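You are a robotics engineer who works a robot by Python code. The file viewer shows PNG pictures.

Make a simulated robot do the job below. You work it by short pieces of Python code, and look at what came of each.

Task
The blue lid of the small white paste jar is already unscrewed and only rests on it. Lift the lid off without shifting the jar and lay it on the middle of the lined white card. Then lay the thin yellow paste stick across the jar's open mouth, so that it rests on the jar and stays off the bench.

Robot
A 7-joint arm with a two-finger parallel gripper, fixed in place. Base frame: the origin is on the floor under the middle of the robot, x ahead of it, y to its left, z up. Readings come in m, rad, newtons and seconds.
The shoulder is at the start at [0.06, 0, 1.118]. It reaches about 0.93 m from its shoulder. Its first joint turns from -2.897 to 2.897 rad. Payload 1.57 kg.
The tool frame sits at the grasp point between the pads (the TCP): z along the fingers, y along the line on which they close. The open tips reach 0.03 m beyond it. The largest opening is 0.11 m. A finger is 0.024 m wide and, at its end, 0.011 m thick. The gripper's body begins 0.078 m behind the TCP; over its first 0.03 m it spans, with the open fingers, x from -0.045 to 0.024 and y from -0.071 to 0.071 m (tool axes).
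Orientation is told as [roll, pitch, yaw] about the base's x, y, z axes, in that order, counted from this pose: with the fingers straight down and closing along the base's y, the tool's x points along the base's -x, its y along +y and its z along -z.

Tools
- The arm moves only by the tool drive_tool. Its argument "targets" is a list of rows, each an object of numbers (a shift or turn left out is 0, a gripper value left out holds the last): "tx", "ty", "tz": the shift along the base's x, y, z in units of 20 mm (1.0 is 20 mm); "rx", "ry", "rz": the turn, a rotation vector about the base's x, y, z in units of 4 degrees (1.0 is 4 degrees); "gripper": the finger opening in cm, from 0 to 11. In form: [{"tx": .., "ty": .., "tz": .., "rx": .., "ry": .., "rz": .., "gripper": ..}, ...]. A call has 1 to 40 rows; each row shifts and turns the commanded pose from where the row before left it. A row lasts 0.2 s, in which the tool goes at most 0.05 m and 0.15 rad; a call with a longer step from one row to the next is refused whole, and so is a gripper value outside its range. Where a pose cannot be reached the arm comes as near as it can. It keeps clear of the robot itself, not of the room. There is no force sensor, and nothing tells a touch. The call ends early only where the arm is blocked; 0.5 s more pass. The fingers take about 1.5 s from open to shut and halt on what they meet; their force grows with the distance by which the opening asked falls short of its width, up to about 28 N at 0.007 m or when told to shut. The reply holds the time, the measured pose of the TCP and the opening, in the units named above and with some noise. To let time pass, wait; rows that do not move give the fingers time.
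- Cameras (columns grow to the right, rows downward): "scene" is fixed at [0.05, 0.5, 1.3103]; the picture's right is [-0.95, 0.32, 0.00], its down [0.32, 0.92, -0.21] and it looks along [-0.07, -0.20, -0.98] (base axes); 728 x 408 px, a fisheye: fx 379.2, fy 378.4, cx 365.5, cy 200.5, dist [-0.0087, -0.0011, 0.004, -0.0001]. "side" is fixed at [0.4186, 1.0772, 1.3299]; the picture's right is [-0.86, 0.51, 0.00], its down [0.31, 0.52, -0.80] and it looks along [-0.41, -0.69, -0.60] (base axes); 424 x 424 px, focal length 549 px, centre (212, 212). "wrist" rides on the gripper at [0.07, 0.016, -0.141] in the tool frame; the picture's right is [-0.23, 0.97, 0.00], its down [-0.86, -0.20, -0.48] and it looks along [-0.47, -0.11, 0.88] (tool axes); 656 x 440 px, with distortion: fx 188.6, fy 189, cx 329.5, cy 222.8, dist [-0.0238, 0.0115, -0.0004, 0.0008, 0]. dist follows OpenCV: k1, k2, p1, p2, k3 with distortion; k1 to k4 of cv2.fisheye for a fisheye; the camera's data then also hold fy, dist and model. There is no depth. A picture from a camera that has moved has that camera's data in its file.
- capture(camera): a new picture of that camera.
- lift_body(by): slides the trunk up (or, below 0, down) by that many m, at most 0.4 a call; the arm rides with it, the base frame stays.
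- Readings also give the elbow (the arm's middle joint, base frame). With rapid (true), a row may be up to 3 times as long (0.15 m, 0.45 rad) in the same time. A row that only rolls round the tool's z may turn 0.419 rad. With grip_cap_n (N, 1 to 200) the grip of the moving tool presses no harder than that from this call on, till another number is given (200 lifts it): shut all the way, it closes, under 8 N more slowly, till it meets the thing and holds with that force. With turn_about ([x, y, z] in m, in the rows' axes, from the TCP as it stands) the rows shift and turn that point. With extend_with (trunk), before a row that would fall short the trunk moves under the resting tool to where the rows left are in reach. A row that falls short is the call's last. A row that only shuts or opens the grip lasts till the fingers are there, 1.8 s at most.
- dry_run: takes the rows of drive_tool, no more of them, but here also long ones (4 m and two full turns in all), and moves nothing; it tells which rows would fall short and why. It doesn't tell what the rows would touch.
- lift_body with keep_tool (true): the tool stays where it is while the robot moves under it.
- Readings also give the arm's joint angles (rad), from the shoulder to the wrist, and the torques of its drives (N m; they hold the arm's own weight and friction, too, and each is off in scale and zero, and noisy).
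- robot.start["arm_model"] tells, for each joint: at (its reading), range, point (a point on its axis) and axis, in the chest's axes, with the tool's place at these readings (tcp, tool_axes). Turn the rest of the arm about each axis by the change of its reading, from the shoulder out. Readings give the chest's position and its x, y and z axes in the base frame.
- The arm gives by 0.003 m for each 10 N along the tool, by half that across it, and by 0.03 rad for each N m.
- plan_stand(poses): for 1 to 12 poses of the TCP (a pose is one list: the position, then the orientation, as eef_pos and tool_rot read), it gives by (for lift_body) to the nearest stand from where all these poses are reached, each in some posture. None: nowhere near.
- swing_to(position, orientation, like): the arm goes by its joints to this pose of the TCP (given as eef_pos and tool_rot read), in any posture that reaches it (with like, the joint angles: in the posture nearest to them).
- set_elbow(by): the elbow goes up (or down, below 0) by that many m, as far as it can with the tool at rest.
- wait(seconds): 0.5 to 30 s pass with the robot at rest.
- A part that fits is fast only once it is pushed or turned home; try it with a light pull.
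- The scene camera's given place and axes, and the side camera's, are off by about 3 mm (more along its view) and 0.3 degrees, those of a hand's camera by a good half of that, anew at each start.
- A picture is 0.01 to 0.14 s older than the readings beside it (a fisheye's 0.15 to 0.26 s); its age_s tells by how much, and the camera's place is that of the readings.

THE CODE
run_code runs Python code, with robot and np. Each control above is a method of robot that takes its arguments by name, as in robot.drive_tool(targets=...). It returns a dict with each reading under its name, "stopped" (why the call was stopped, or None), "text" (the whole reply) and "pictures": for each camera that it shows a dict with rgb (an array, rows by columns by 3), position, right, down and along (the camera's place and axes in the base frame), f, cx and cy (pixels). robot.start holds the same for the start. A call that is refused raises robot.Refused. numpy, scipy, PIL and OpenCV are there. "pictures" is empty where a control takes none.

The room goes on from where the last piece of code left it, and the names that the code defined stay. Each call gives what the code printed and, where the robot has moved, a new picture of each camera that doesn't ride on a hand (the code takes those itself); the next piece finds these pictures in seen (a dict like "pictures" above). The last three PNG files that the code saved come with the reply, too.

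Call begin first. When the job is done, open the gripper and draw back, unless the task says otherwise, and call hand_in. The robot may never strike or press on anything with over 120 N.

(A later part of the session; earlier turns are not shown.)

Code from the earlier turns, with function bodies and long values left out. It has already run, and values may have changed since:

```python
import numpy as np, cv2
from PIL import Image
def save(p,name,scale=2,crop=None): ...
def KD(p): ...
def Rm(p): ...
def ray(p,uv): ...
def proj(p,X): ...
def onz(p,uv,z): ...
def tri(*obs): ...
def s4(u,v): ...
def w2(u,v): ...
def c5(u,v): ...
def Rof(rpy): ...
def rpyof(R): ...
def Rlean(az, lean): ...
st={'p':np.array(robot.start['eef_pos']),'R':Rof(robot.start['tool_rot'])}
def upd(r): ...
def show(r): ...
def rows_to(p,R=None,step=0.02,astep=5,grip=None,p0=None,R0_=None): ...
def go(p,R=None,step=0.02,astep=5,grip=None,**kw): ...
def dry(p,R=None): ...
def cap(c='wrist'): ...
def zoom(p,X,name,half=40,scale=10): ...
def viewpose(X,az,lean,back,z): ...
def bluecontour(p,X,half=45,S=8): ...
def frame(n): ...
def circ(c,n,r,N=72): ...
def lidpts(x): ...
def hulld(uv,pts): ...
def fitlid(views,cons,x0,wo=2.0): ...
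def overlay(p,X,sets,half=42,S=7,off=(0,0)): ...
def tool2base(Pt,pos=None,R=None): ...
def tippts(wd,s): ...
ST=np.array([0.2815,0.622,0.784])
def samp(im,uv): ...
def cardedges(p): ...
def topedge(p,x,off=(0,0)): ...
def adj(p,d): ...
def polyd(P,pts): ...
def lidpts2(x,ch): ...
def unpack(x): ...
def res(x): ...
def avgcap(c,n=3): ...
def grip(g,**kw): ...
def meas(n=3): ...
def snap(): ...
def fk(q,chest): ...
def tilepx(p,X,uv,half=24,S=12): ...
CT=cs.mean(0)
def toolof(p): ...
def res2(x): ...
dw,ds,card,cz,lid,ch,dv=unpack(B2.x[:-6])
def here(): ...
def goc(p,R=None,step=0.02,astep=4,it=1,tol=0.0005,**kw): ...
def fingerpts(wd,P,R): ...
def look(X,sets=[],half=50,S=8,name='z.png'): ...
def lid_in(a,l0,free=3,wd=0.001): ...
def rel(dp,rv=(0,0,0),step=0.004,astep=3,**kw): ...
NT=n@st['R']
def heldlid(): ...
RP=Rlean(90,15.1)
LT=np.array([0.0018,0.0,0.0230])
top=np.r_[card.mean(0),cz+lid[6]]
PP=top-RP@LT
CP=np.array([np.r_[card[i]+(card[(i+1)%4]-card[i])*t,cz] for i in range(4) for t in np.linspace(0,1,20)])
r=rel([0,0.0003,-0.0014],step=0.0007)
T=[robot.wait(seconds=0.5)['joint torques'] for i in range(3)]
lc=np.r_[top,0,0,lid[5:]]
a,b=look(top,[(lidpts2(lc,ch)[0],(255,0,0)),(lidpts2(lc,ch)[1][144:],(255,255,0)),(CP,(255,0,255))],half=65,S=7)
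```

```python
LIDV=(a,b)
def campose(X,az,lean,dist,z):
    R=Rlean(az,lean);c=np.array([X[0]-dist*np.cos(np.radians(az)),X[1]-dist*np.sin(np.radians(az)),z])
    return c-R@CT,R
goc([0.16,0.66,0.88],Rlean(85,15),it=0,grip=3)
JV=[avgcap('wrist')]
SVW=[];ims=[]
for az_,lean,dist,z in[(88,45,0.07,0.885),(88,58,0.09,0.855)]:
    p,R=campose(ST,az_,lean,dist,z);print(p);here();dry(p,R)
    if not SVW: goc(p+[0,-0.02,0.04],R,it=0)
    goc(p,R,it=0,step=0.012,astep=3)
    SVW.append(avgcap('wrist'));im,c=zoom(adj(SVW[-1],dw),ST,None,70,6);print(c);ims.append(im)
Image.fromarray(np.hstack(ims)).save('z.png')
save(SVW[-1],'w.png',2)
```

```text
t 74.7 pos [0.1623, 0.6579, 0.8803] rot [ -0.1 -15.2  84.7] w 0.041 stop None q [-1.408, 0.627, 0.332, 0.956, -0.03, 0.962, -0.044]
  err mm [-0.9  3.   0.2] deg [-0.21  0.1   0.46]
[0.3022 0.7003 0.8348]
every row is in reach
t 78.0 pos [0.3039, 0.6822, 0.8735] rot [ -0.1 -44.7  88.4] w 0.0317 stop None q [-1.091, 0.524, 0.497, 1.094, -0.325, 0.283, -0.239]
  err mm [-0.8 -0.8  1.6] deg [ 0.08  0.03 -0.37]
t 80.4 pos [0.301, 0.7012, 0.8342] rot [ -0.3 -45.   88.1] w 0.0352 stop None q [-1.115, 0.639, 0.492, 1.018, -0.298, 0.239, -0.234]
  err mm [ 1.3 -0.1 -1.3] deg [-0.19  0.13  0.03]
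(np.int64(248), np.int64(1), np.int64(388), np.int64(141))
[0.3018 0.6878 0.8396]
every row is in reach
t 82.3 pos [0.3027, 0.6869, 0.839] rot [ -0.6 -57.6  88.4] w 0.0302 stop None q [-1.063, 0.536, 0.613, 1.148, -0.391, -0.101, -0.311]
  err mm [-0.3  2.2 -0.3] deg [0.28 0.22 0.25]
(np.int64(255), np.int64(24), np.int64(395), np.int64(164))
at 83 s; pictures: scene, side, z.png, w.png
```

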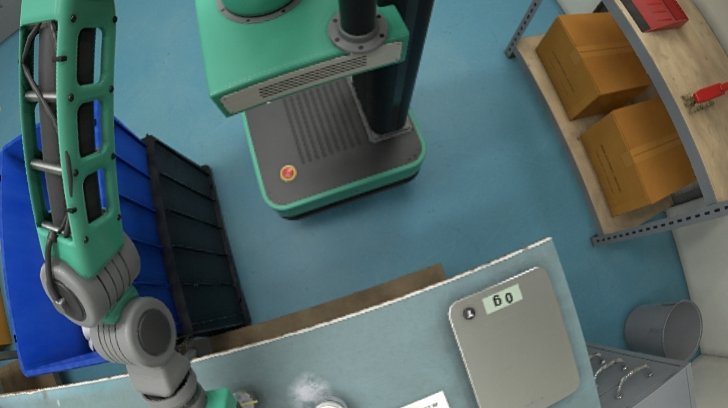

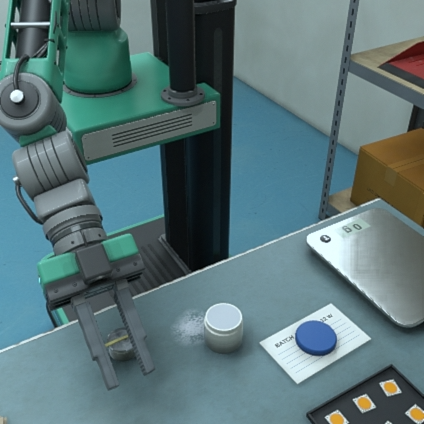

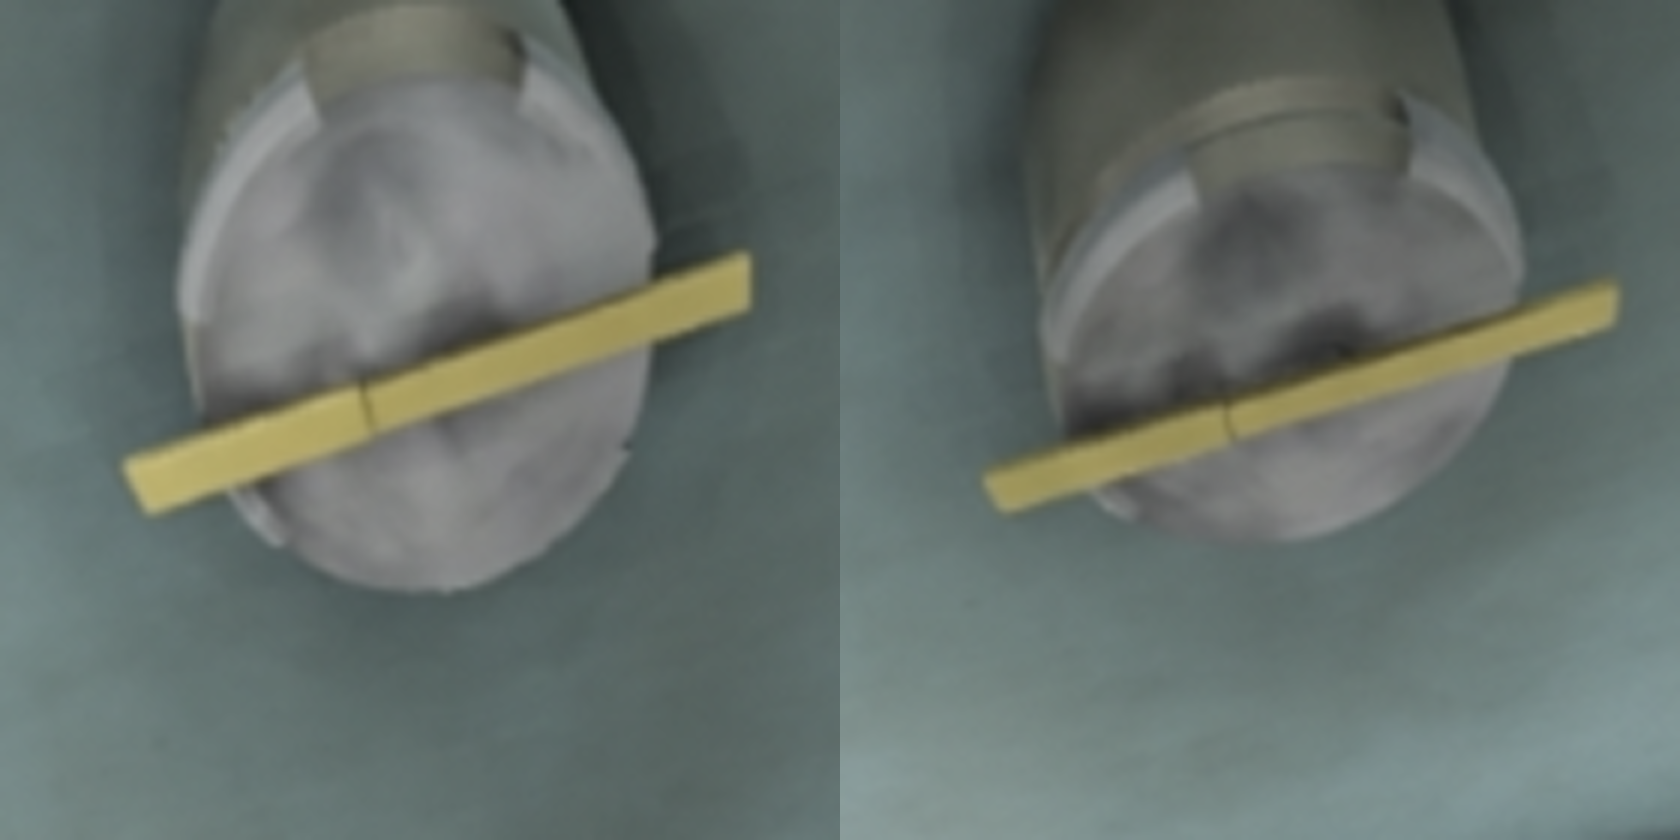

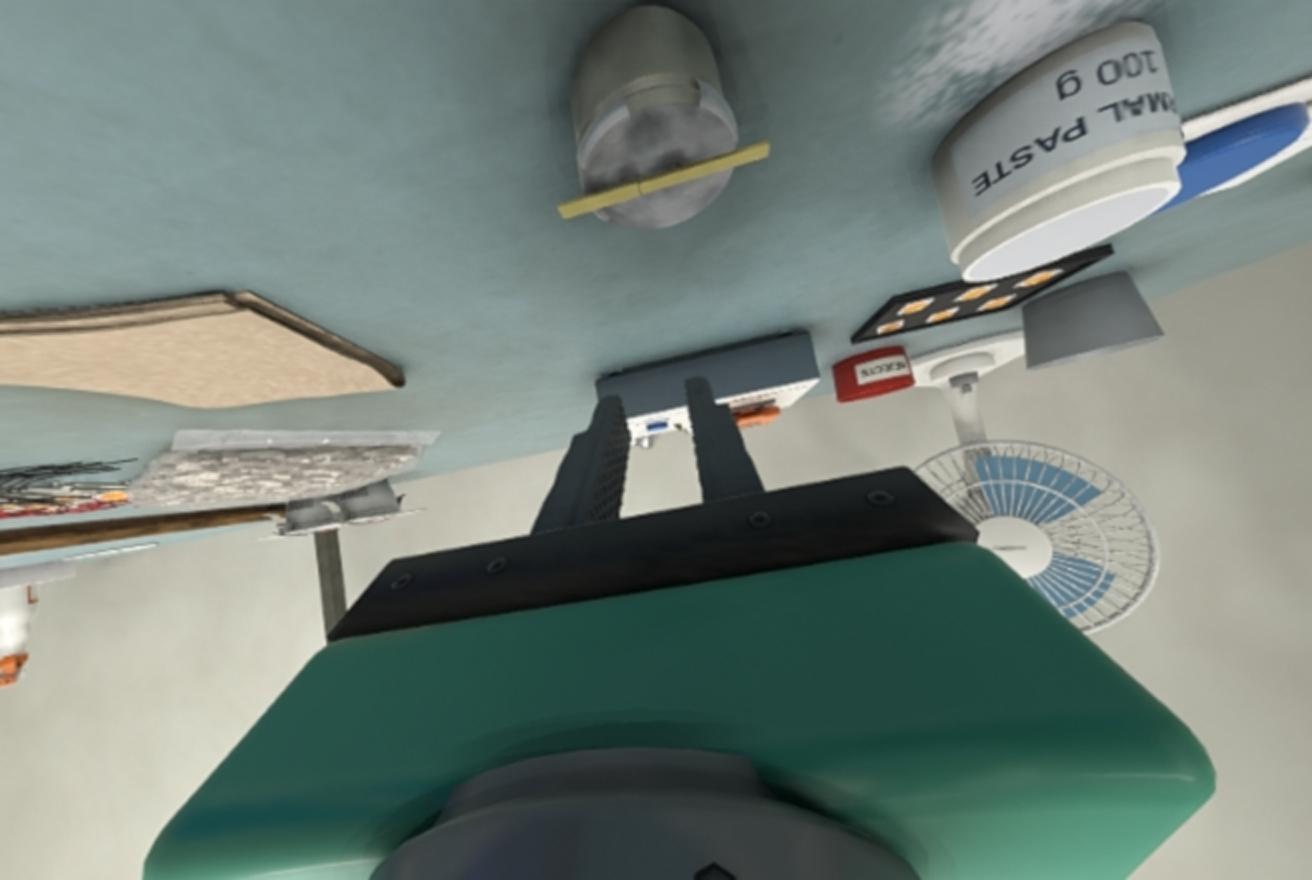

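```python
def px(uv,c,S): return (np.array(uv)+.5)/S-.5+np.array(c)
A0,A1=adj(SVW[0],dw),adj(SVW[1],dw)
pk=[((122,461),(143,476)),((150,517),(165,516)),((750,251),(778,282)),((752,308),(777,322))]
for u0,u1 in pk:
    print(tri((A0,px(u0,(248,1),6)),(A1,px(u1,(255,24),6))), onz(A0,px(u0,(248,1),6),.785),onz(A1,px(u1,(255,24),6),.785))
# low view of the stick, then views of the jar's mouth
JM=np.array([0.160,0.670,0.803])
p,R=campose(ST,88,58,0.13,0.845);goc(p,R,it=0,step=0.012,astep=3);SVW.append(avgcap('wrist'))
im1,c=zoom(adj(SVW[-1],dw),ST,None,50,9);print(c)
p,R=campose(JM,88,45,0.085,0.915);print(p)
here();goc(st['p']+[0,0,0.04],Rlean(88,48),it=0);goc(p,R,it=0,step=0.015,astep=3);JV.append(avgcap('wrist'))
im2,c=zoom(adj(JV[-1],dw),JM,None,75,6);print(c)
Image.fromarray(np.hstack([im1,im2])).save('z.png')
SJ=avgcap('side',5);print(zoom(adj(SJ,ds),JM-[0,0,.015],'s.png',36,12)[1])
```

```text
(array([0.3054, 0.6162, 0.7857]), [array([ 1. , -0.3]), array([-1. ,  0.3])]) [0.3061 0.6166 0.785 ] [0.3051 0.617  0.785 ]
(array([0.3055, 0.6209, 0.786 ]), [array([ 0.8, -0.2]), array([-0.8,  0.3])]) [0.3062 0.6216 0.785 ] [0.3054 0.6222 0.785 ]
(array([0.2533, 0.6163, 0.7859]), [array([ 1.4, -0.7]), array([-1.4,  0.5])]) [0.2537 0.6169 0.785 ] [0.2524 0.6173 0.785 ]
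(array([0.253 , 0.6202, 0.7859]), [array([ 1.5, -0.7]), array([-1.5,  0.5])]) [0.2535 0.6209 0.785 ] [0.252  0.6213 0.785 ]
t 84.1 pos [0.3002, 0.6491, 0.8284] rot [  0.4 -57.8  87.4] w 0.0302 stop None q [-1.025, 0.436, 0.677, 1.269, -0.433, -0.169, -0.363]
  err mm [ 0.8 -2.5  1.6] deg [ 0.29 -0.28  0.24]
(np.int64(284), np.int64(98), np.int64(384), np.int64(198))
[0.1802 0.7333 0.8648]
t 85.5 pos [0.3007, 0.6459, 0.8667] rot [ -0.2 -48.6  88.2] w 0.0302 stop None q [-1.052, 0.379, 0.588, 1.26, -0.36, 0.12, -0.293]
  err mm [-0.8  4.   1.4] deg [-0.54  0.06 -0.23]
t 88.5 pos [0.1798, 0.737, 0.8672] rot [  0.1 -44.5  88.2] w 0.0302 stop None q [-1.353, 0.578, 0.478, 1.042, -0.138, 0.271, -0.096]
  err mm [ 0.8 -2.9 -1. ] deg [ 0.31 -0.14 -0.27]
(np.int64(245), np.int64(5), np.int64(395), np.int64(155))
(np.int64(187), np.int64(289), np.int64(259), np.int64(361))
at 89 s; pictures: scene, side, z.png, s.png
```

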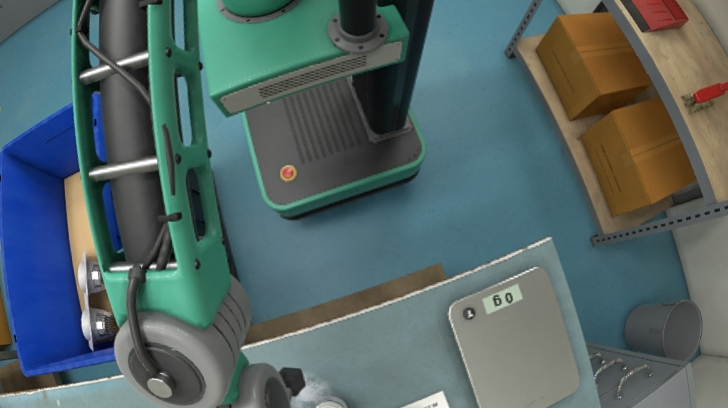

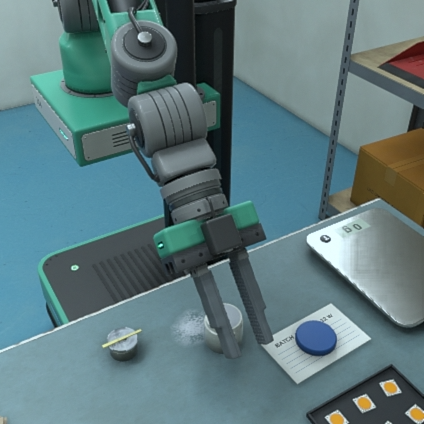

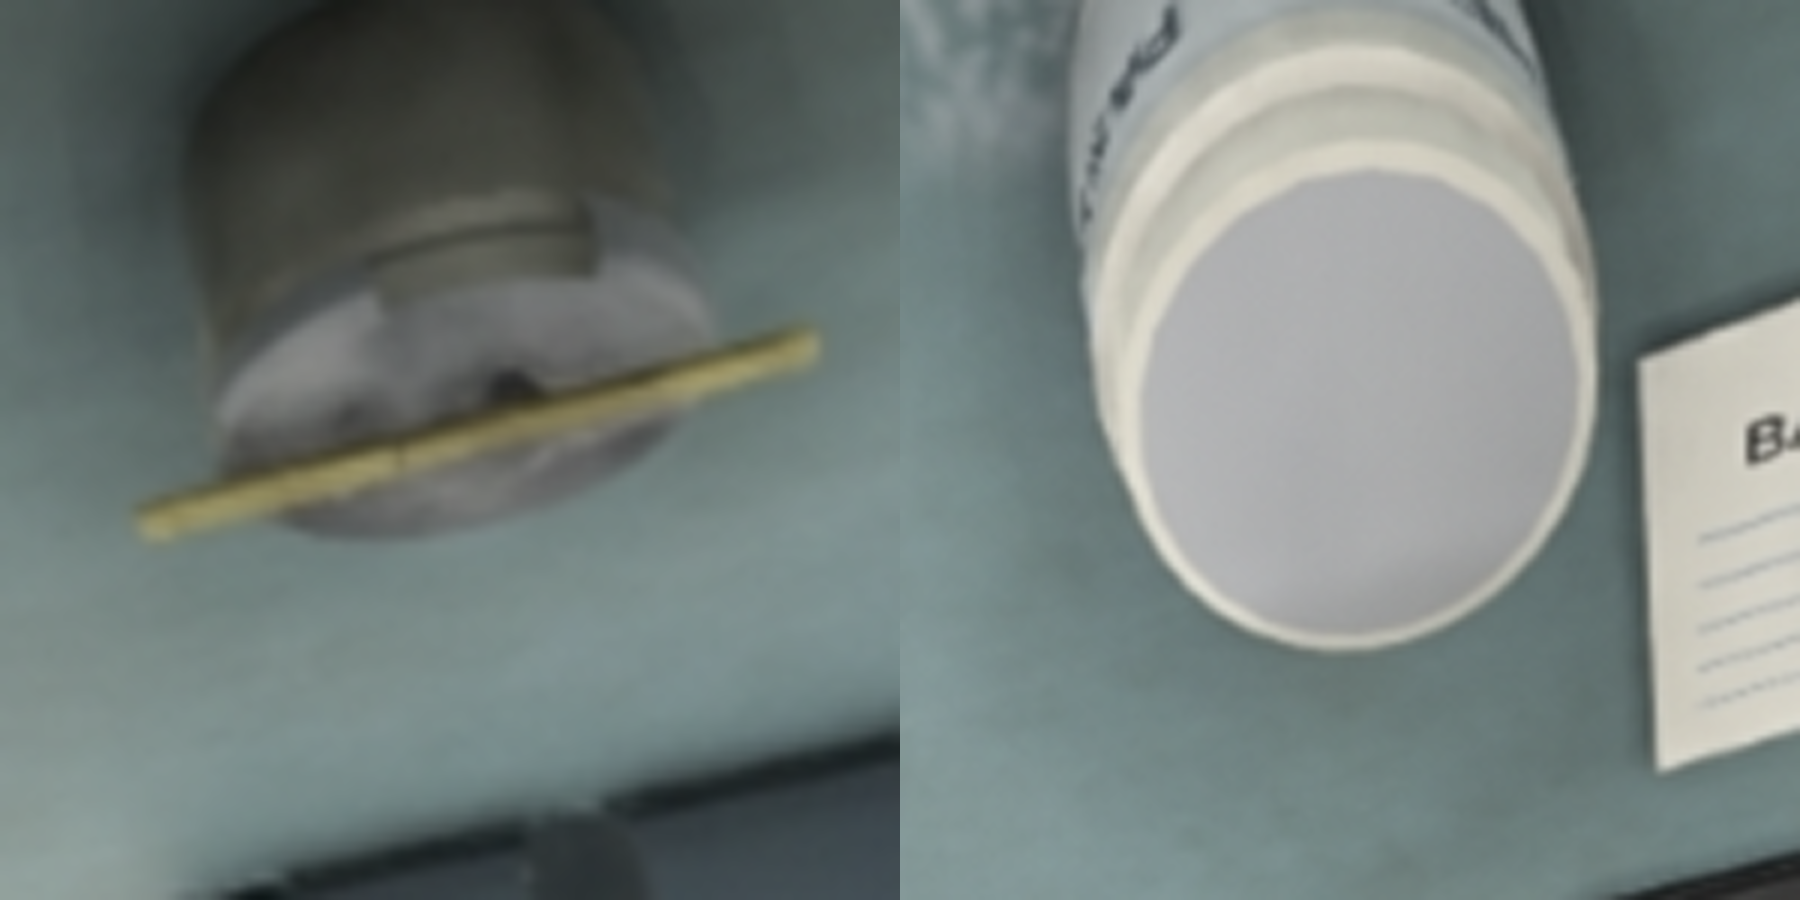

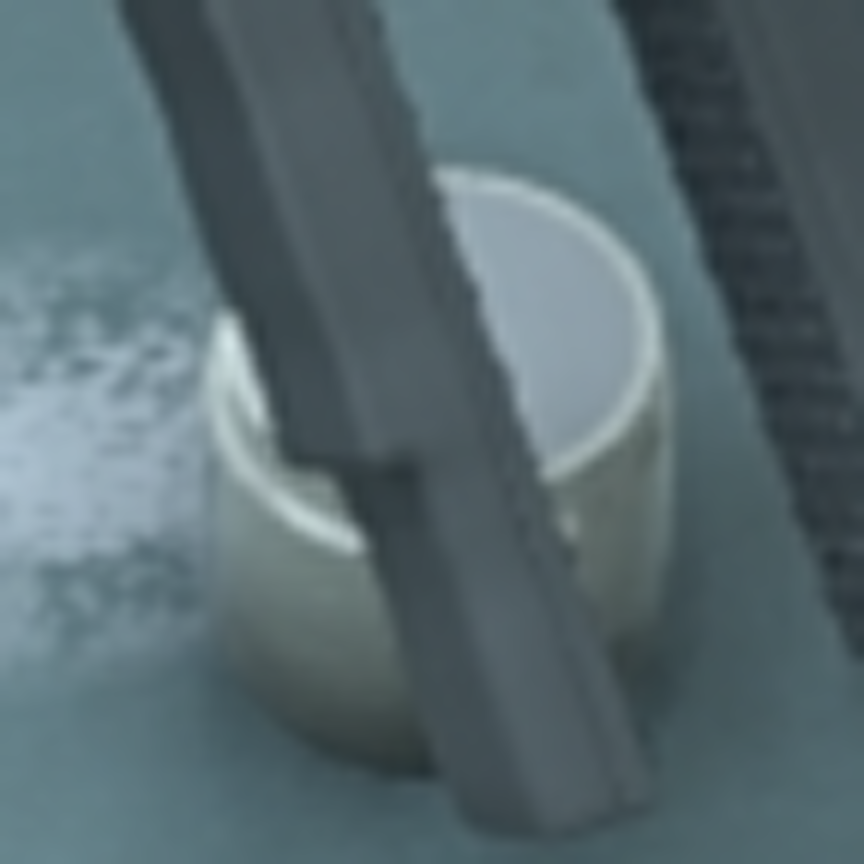

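```python
Q=[adj(JV[1],dw),adj(JV[0],dw),adj(SVW[1],dw),adj(SVW[0],dw),adj(SVW[2],dw),LIDV[1],LIDV[0]]
# manual points on JV[1]: outer rim and shoulder edge
rim1=np.array([px((u-900,v),(245,5),6) for u,v in[(1375,139),(1260,165),(1160,255),(1122,400),(1140,505),(1210,603),(1345,651),(1470,617),(1560,525),(1597,390),(1565,260),(1480,170)]])
sh1=np.array([px((u-900,v),(245,5),6) for u,v in[(1375,44),(1260,72),(1150,170),(1096,290),(1100,400),(1500,95),(1570,200)]])
def cfit(P):
    A=np.c_[2*P[:,:2],np.ones(len(P))];s=np.linalg.lstsq(A,(P[:,:2]**2).sum(1),rcond=None)[0];r=np.sqrt(s[2]+s[0]**2+s[1]**2)
    return s[:2],r,np.std(np.linalg.norm(P[:,:2]-s[:2],axis=1))
for z in(.800,.802,.804,.806): print(z,cfit(onz(Q[0],rim1,z)))
for z in(.792,.794,.796,.798): print('sh',z,cfit(onz(Q[0],sh1,z)))
c,r_,_=cfit(onz(Q[0],rim1,.804));c2,r2,_=cfit(onz(Q[0],sh1,.796))
sets=[(circ([*c,.804],[0,0,1],r_),(255,0,0)),(circ([*c,.796],[0,0,1],r2),(0,0,255)),(circ([*c,.762],[0,0,1],r2),(0,255,0))]
ims=[]
for q,h in zip([Q[1],Q[2],Q[4],Q[5]],[35,70,70,35]):
    im=overlay(q,[*c,.79],sets,h,int(700/h/2));o=np.zeros((700,700,3),np.uint8);o[:im.shape[0],:im.shape[1]]=im;ims.append(o)
Image.fromarray(np.vstack([np.hstack(ims[:2]),np.hstack(ims[2:])])).save('z.png')
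```

```text
0.8 (array([0.1591, 0.672 ]), np.float64(0.024031926505516128), np.float64(0.00030913525460716525))
0.802 (array([0.1591, 0.6706]), np.float64(0.023620150143953692), np.float64(0.00030383835964752553))
0.804 (array([0.1591, 0.6692]), np.float64(0.023208373782360323), np.float64(0.00029854146468789584))
0.806 (array([0.159 , 0.6678]), np.float64(0.022796597420800088), np.float64(0.00029324456972829017))
sh 0.792 (array([0.1593, 0.6716]), np.float64(0.0254846828272075), np.float64(0.0002109017469846911))
sh 0.794 (array([0.1592, 0.6702]), np.float64(0.025076022952869783), np.float64(0.00020751983001108528))
sh 0.796 (array([0.1592, 0.6689]), np.float64(0.02466736307852909), np.float64(0.0002041379130374711))
sh 0.798 (array([0.1592, 0.6676]), np.float64(0.02425870320419671), np.float64(0.00020075599606388588))
at 89 s; pictures: z.png
```

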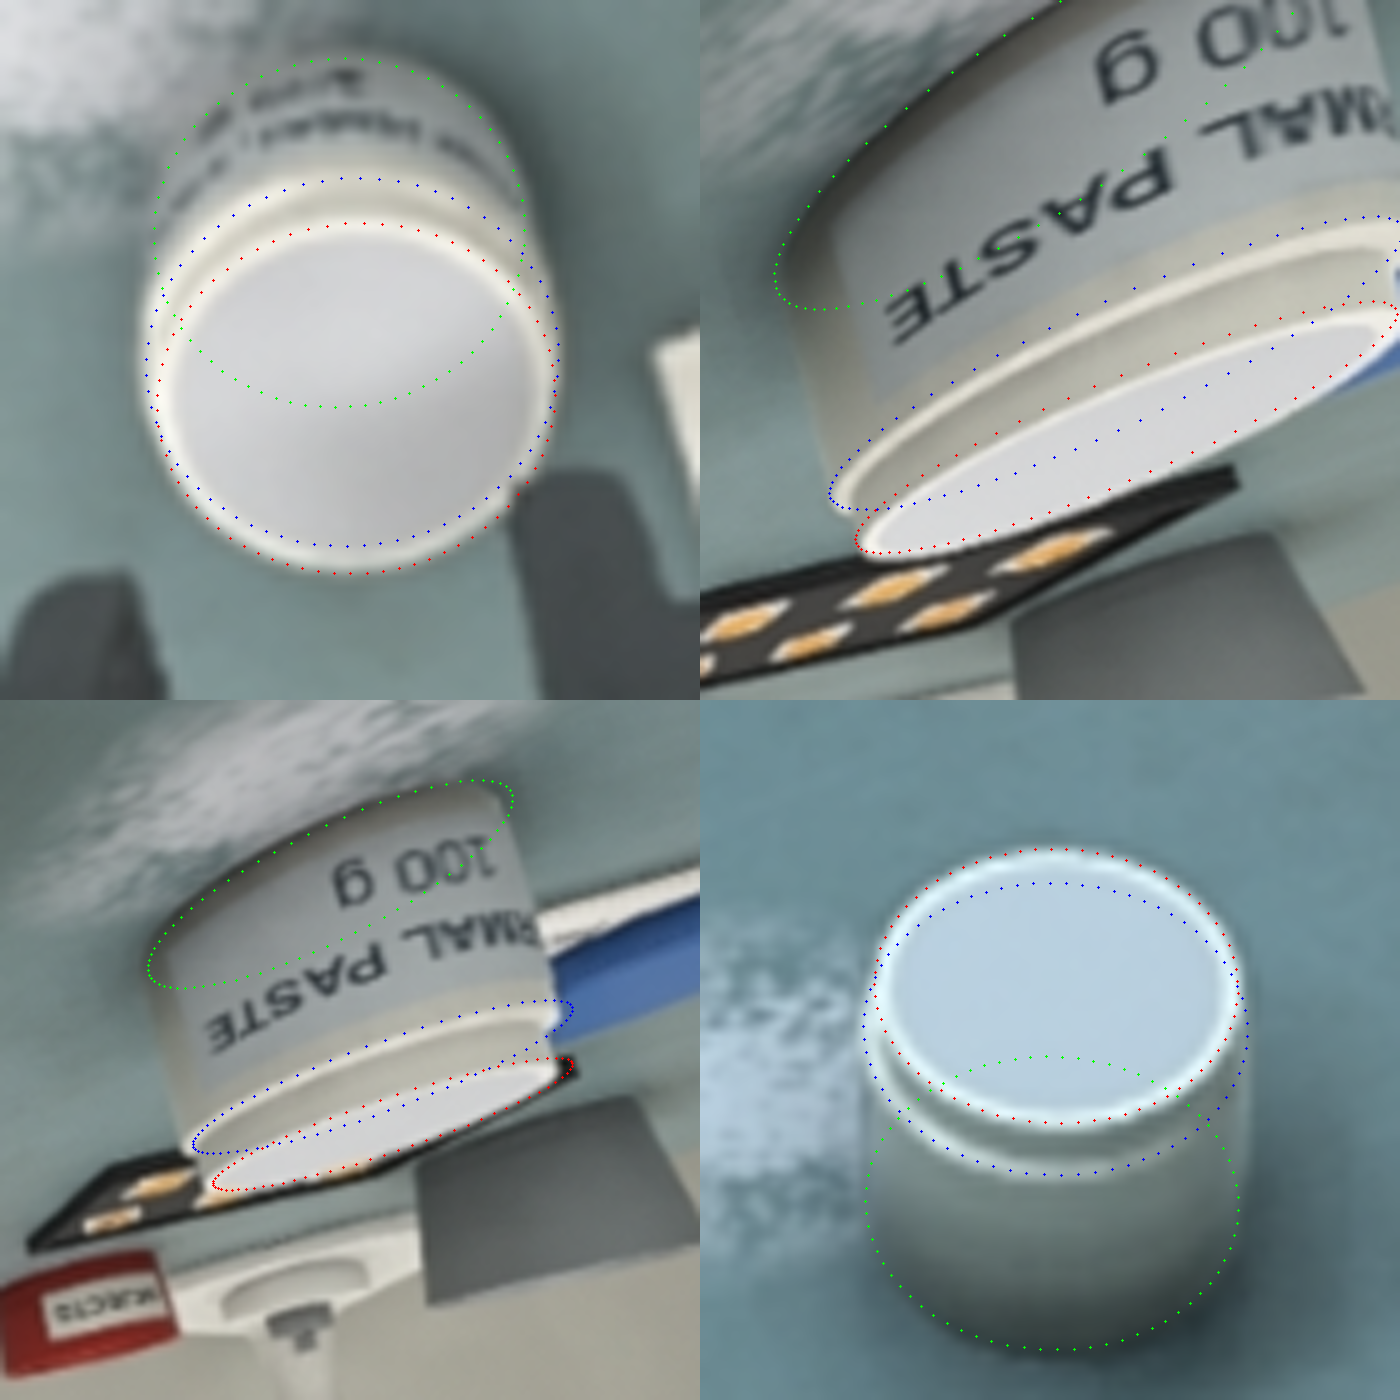

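```python
JC=np.array([0.1593,0.6692,0.804])
SC=np.array([0.2795,0.6188,0.7848]);SL=0.0523
def stickpts(c,d=np.array([1.,0,0]),w=np.array([0,1.,0])):
    return np.array([c+d*t*SL/2+w*s_*.002 for t in np.linspace(-1,1,9) for s_ in(-1,1)])
RS=Rlean(90.3,8);GS=np.array([0,0,0.0265]);PS=SC-RS@GS;print(PS)
here();goc([0.22,0.66,0.89],Rlean(89,25),it=0,grip=6.8)
dry(PS,RS)
goc(PS+[0,0,0.06],RS,it=0,step=0.015,astep=3)
goc(PS+[0,0,0.018],RS,it=0,step=0.007)
a,b=look(SC,[(stickpts(SC),(255,0,0))],half=50,S=9)
```

```text
[0.2795 0.6151 0.811 ]
t 90.5 pos [0.222, 0.6615, 0.8917] rot [ -0.2 -25.2  89. ] w 0.0681 stop None q [-1.271, 0.524, 0.389, 1.056, -0.159, 0.744, -0.148]
  err mm [-0.7  0.5 -2.2] deg [-0.09  0.08 -0.01]
every row is in reach
t 92.7 pos [0.2804, 0.6169, 0.8707] rot [ 0.1 -7.8 90.2] w 0.0681 stop None q [-1.194, 0.754, 0.265, 0.846, -0.126, 1.147, -0.264]
  err mm [-0.3 -2.5  0.7] deg [ 0.08 -0.11  0.19]
t 94.8 pos [0.2802, 0.6148, 0.8261] rot [ 0.1 -7.8 90.2] w 0.0681 stop None q [-1.196, 0.773, 0.305, 0.871, -0.103, 1.061, -0.286]
  err mm [-0.7  0.6  1.4] deg [ 0.12 -0.02  0.15]
at 96 s; pictures: scene, side, z.png
```

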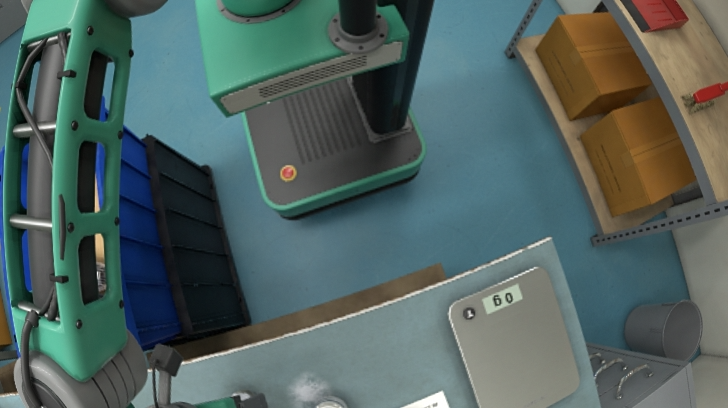

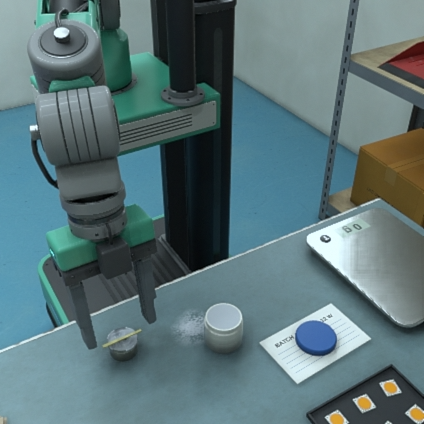

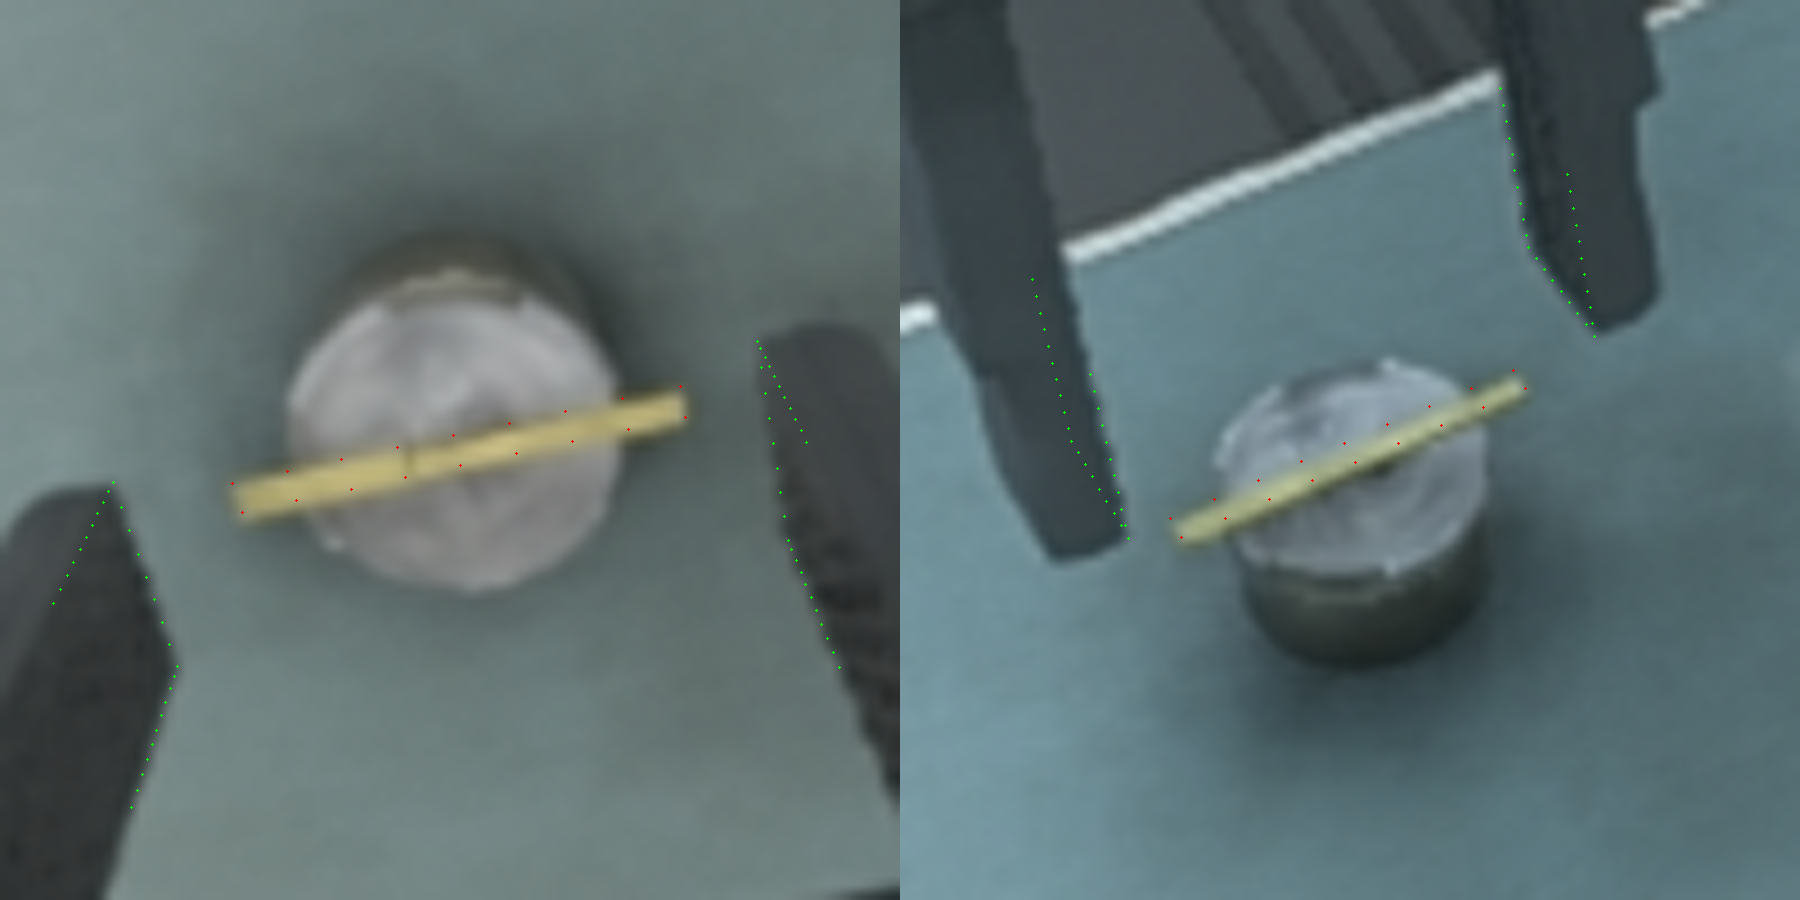

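```python
def stickends(p,X,half=45,S=8):
    im,c=zoom(p,X,None,half,S);f=im.astype(float);y=(f[...,0]+f[...,1])/2-f[...,2]
    y=y-np.median(y);m=y>0.5*np.percentile(y,99.7)
    n_,l,s,_=cv2.connectedComponentsWithStats(m.astype(np.uint8));k=1+np.argmax(s[1:,4])
    P=np.argwhere(l==k)[:,::-1].astype(float);mu=P.mean(0);d=np.linalg.svd(P-mu,full_matrices=False)[2][0]
    if d[0]<0:d=-d
    t=(P-mu)@d;L=np.percentile(t,95)-np.percentile(t,5);mid=(np.percentile(t,95)+np.percentile(t,5))/2;L/=0.9
    return [(mu+d*(mid+s_*L/2)+.5)/S-.5+np.array(c[:2]) for s_ in(-1,1)]
def stick3(a,b,X):
    ea,eb=stickends(a,X),stickends(b,X);E=[tri((a,u),(b,v)) for u,v in zip(ea,eb)]
    print('ends',[(e[0].round(4),e[1]) for e in E]);E=np.array([e[0] for e in E])
    Ew=onz(a,np.array(ea),E[:,2].mean())
    print('in tool (wrist only, level)',(Ew-st['p'])@st['R'],'mid',(Ew.mean(0)-st['p'])@st['R'])
    return E,Ew
E,Ew=stick3(a,b,SC)
GS=np.array([0,0,0.0258])
g=(Ew.mean(0)-st['p'])@st['R'];rel(st['R']@(g-GS))
a,b=look(SC,[],half=50,S=9);E,Ew=stick3(a,b,SC)
```

```text
ends [(array([0.3055, 0.62  , 0.7838]), [array([-0.,  0.]), array([0., 0.])]), (array([0.2539, 0.6199, 0.784 ]), [array([-0.1,  0. ]), array([ 0.1, -0. ])])]
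in tool (wrist only, level) [[ 0.0007 -0.0253  0.044 ]
 [ 0.0005  0.0264  0.0441]] mid [0.0006 0.0005 0.0441]
t 97.2 pos [0.2781, 0.6168, 0.811] rot [-0.1 -7.8 90.2] w 0.0681 stop None q [-1.201, 0.798, 0.314, 0.866, -0.096, 1.035, -0.288]
ends [(array([0.3054, 0.6204, 0.7843]), [array([0.1, 0. ]), array([-0.1,  0. ])]), (array([0.2547, 0.6203, 0.7844]), [array([-0.3, -0. ]), array([ 0.2, -0.1])])]
in tool (wrist only, level) [[ 0.0006 -0.027   0.0259]
 [ 0.0004  0.0241  0.0259]] mid [ 0.0005 -0.0015  0.0259]
at 98 s; pictures: scene, side, z.png
```

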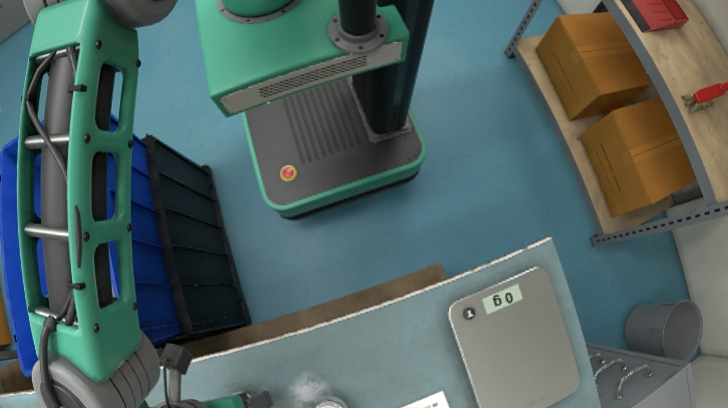

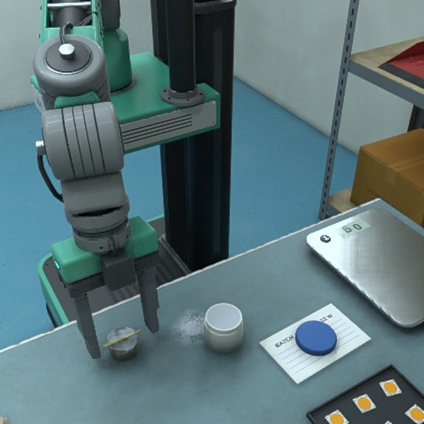

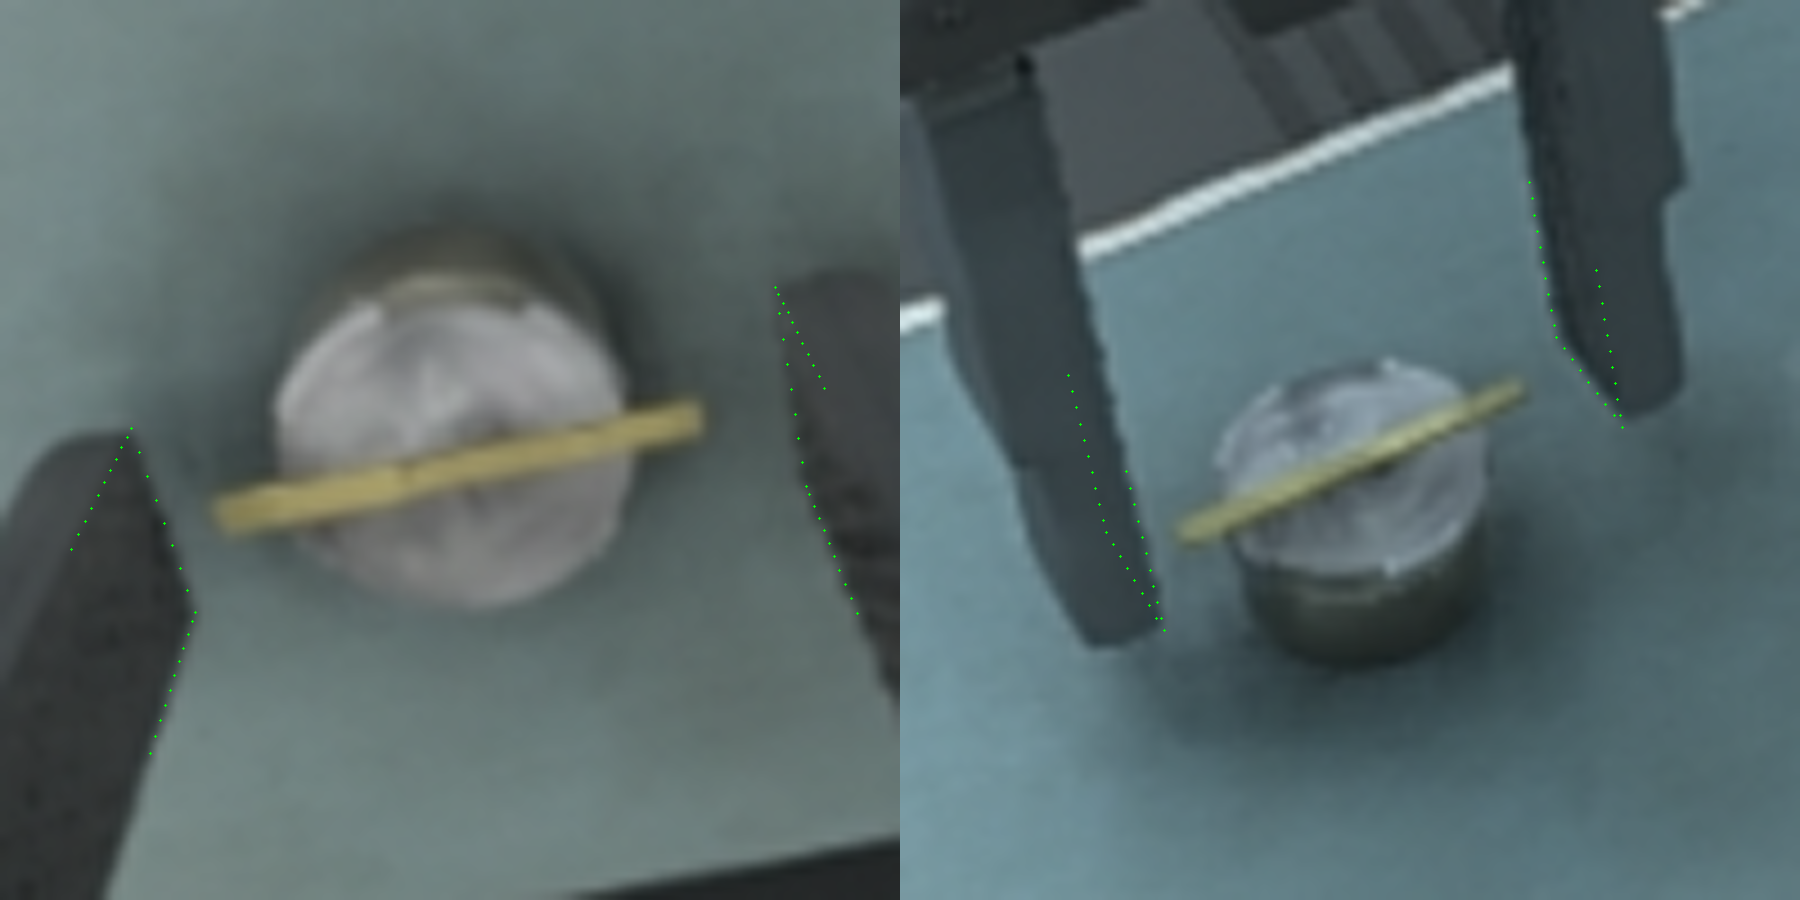

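```python
rel([0.0013,0,0]);grip(5.8)
a,b=look(SC,[],half=50,S=9,name='y.png');E,Ew=stick3(a,b,SC)
g=(Ew.mean(0)-st['p'])@st['R']
if abs(g[1])<0.001:
    grip(0,grip_cap_n=3)
    a,b=look(SC,[],half=50,S=9);E,Ew=stick3(a,b,SC);print(robot.wait(seconds=1)['gripper_width'])
```

```text
t 98.2 pos [0.281, 0.6164, 0.8101] rot [ 0.1 -7.8 90.2] w 0.0681 stop None q [-1.197, 0.799, 0.314, 0.864, -0.098, 1.035, -0.29]
t 100.1 pos [0.2801, 0.6156, 0.8096] rot [-0.2 -8.4 90.3] w 0.0618 stop None q [-1.197, 0.785, 0.323, 0.878, -0.094, 1.018, -0.293]
ends [(array([0.3052, 0.6199, 0.7839]), [array([0.4, 0. ]), array([-0.3,  0. ])]), (array([0.2555, 0.62  , 0.7839]), [array([-0.2,  0. ]), array([ 0.1, -0. ])])]
in tool (wrist only, level) [[-0.0005 -0.0258  0.027 ]
 [-0.0009  0.0245  0.0269]] mid [-0.0007 -0.0006  0.0269]
t 102.0 pos [0.2794, 0.6174, 0.8103] rot [-0.2 -8.1 90.3] w 0.0525 stop None q [-1.199, 0.789, 0.321, 0.874, -0.094, 1.021, -0.293]
ends [(array([0.3044, 0.62  , 0.784 ]), [array([0.9, 0. ]), array([-0.7,  0.1])]), (array([0.2552, 0.6201, 0.7842]), [array([0.8, 0. ]), array([-0.6,  0.2])])]
in tool (wrist only, level) [[-0.0002 -0.0254  0.0264]
 [-0.0007  0.0239  0.0263]] mid [-0.0004 -0.0008  0.0264]
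0.0525
at 104 s; pictures: scene, side, y.png, z.png
```

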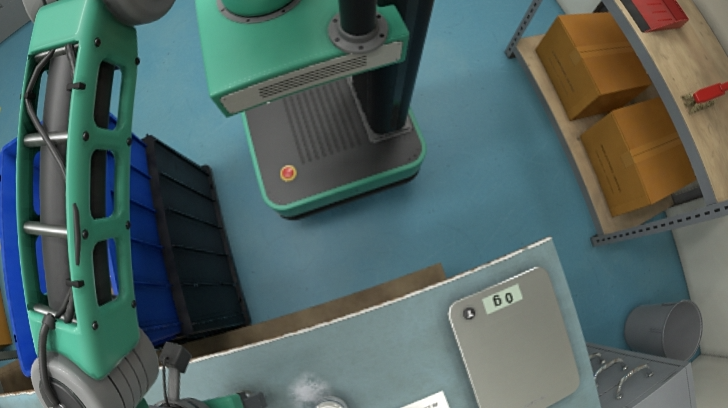

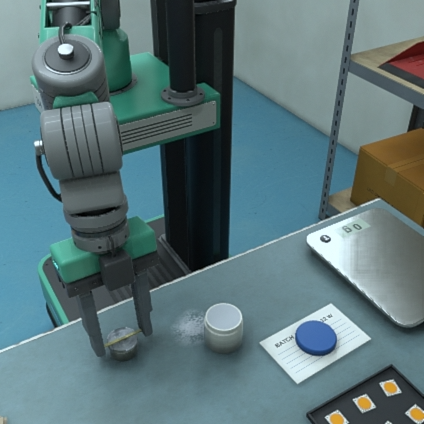

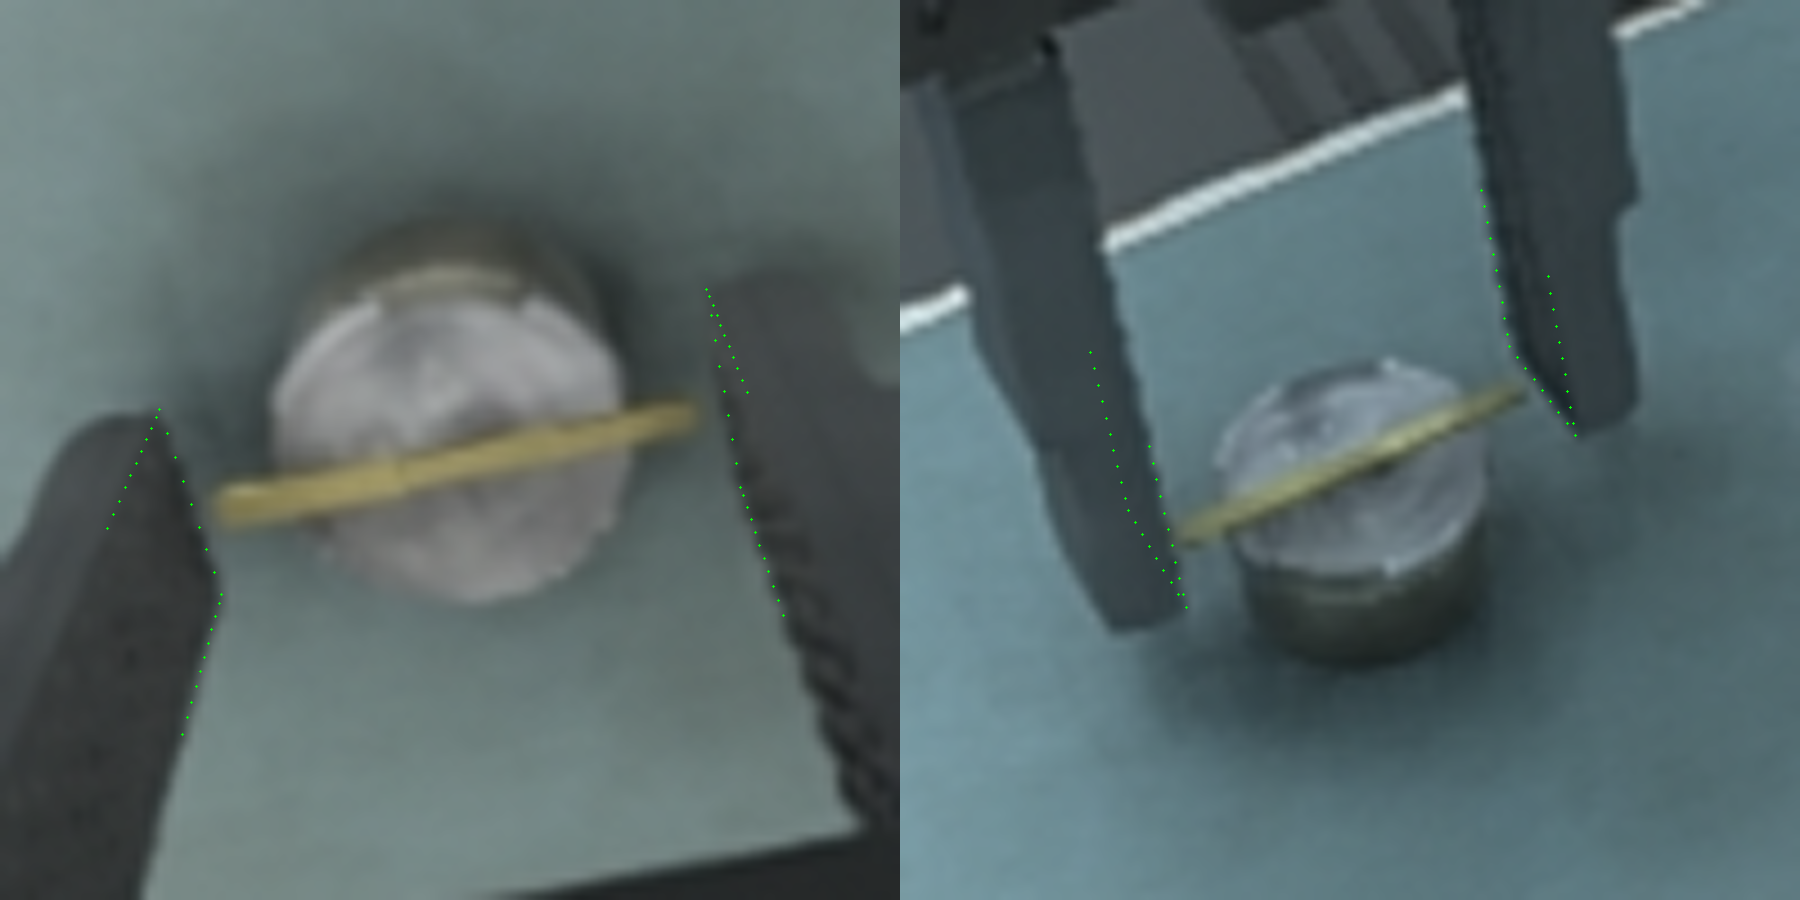

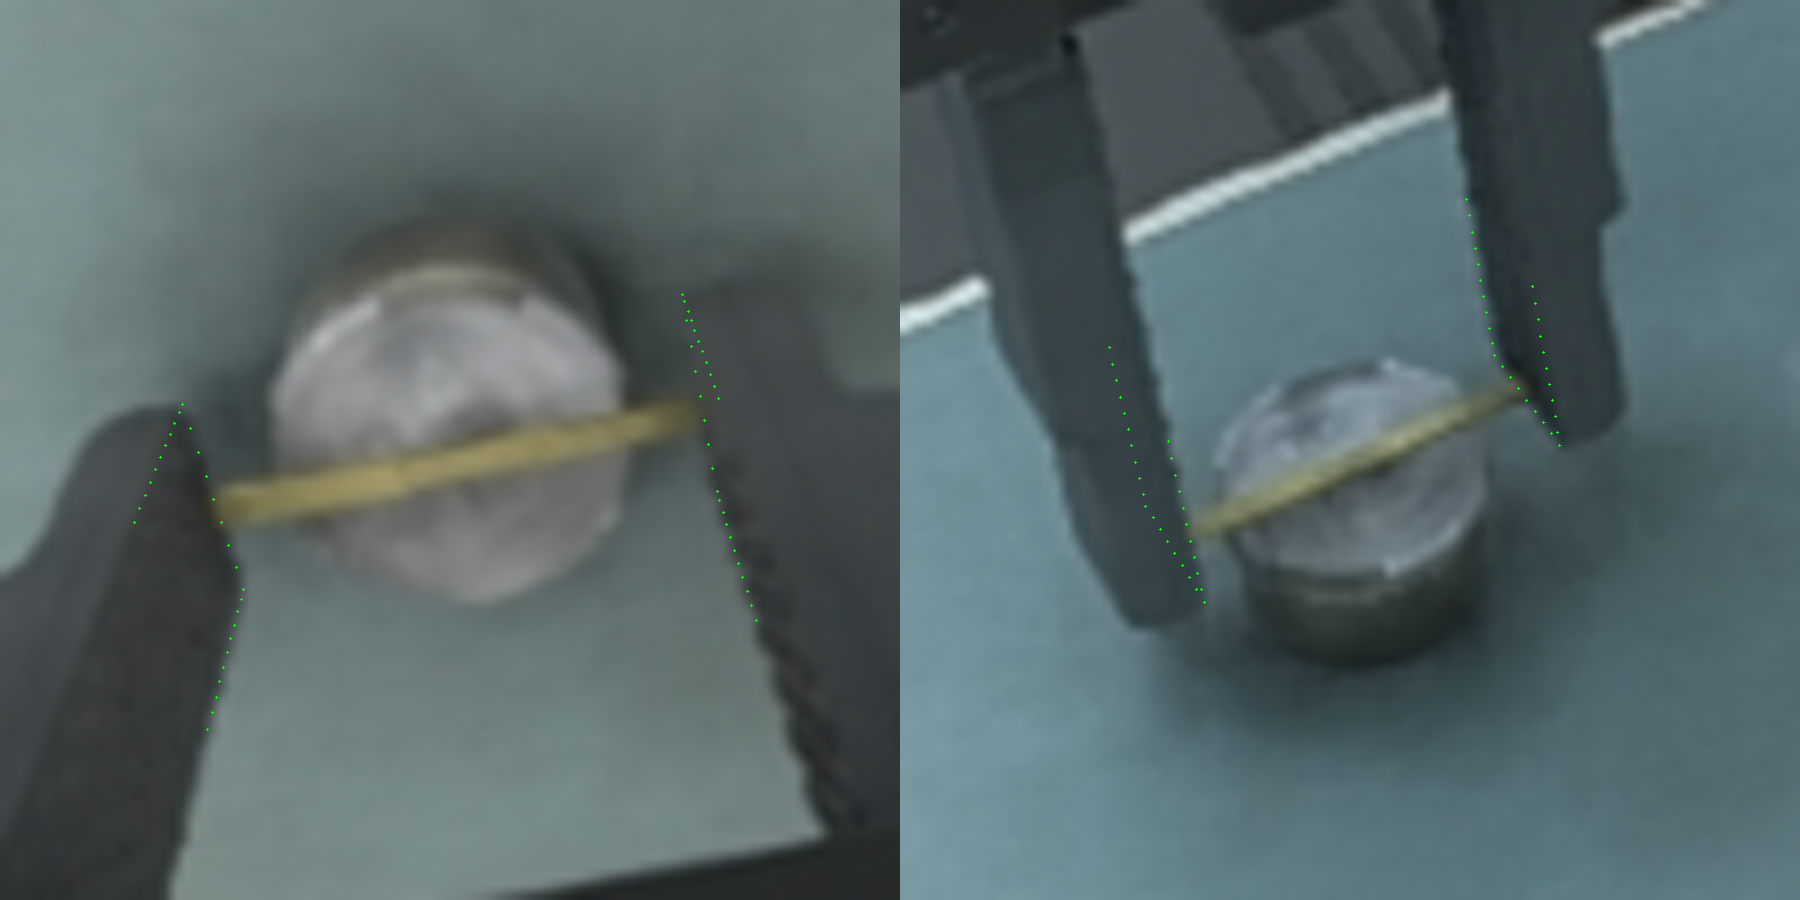

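```python
print(stickends(a,SC))
rel([0,0,0.004],step=0.001)
for i in range(3):
    r=robot.wait(seconds=2);q=adj(avgcap('wrist'),dw);print(r['gripper_width'],stickends(q,SC))
a,b=look(SC,[],half=50,S=9);E,Ew=stick3(a,b,SC)
```

```text
[array([302.4354, 211.1039]), array([352.5797, 200.9823])]
t 104.7 pos [0.2812, 0.6167, 0.8143] rot [-0.2 -8.1 90.3] w 0.0525 stop None q [-1.197, 0.787, 0.316, 0.871, -0.098, 1.031, -0.291]
0.0525 [array([302.7016, 211.0285]), array([352.2218, 200.9592])]
0.0525 [array([302.756 , 211.0243]), array([352.2686, 200.9372])]
0.0525 [array([302.6977, 211.0435]), array([352.3176, 200.919 ])]
ends [(array([0.3049, 0.6202, 0.7886]), [array([1.1, 0. ]), array([-0.8,  0.1])]), (array([0.2572, 0.6204, 0.7881]), [array([ 0.1, -0. ]), array([-0.1,  0. ])])]
in tool (wrist only, level) [[ 0.     -0.025   0.0259]
 [-0.0004  0.0236  0.0259]] mid [-0.0002 -0.0007  0.0259]
at 111 s; pictures: scene, side, z.png
```

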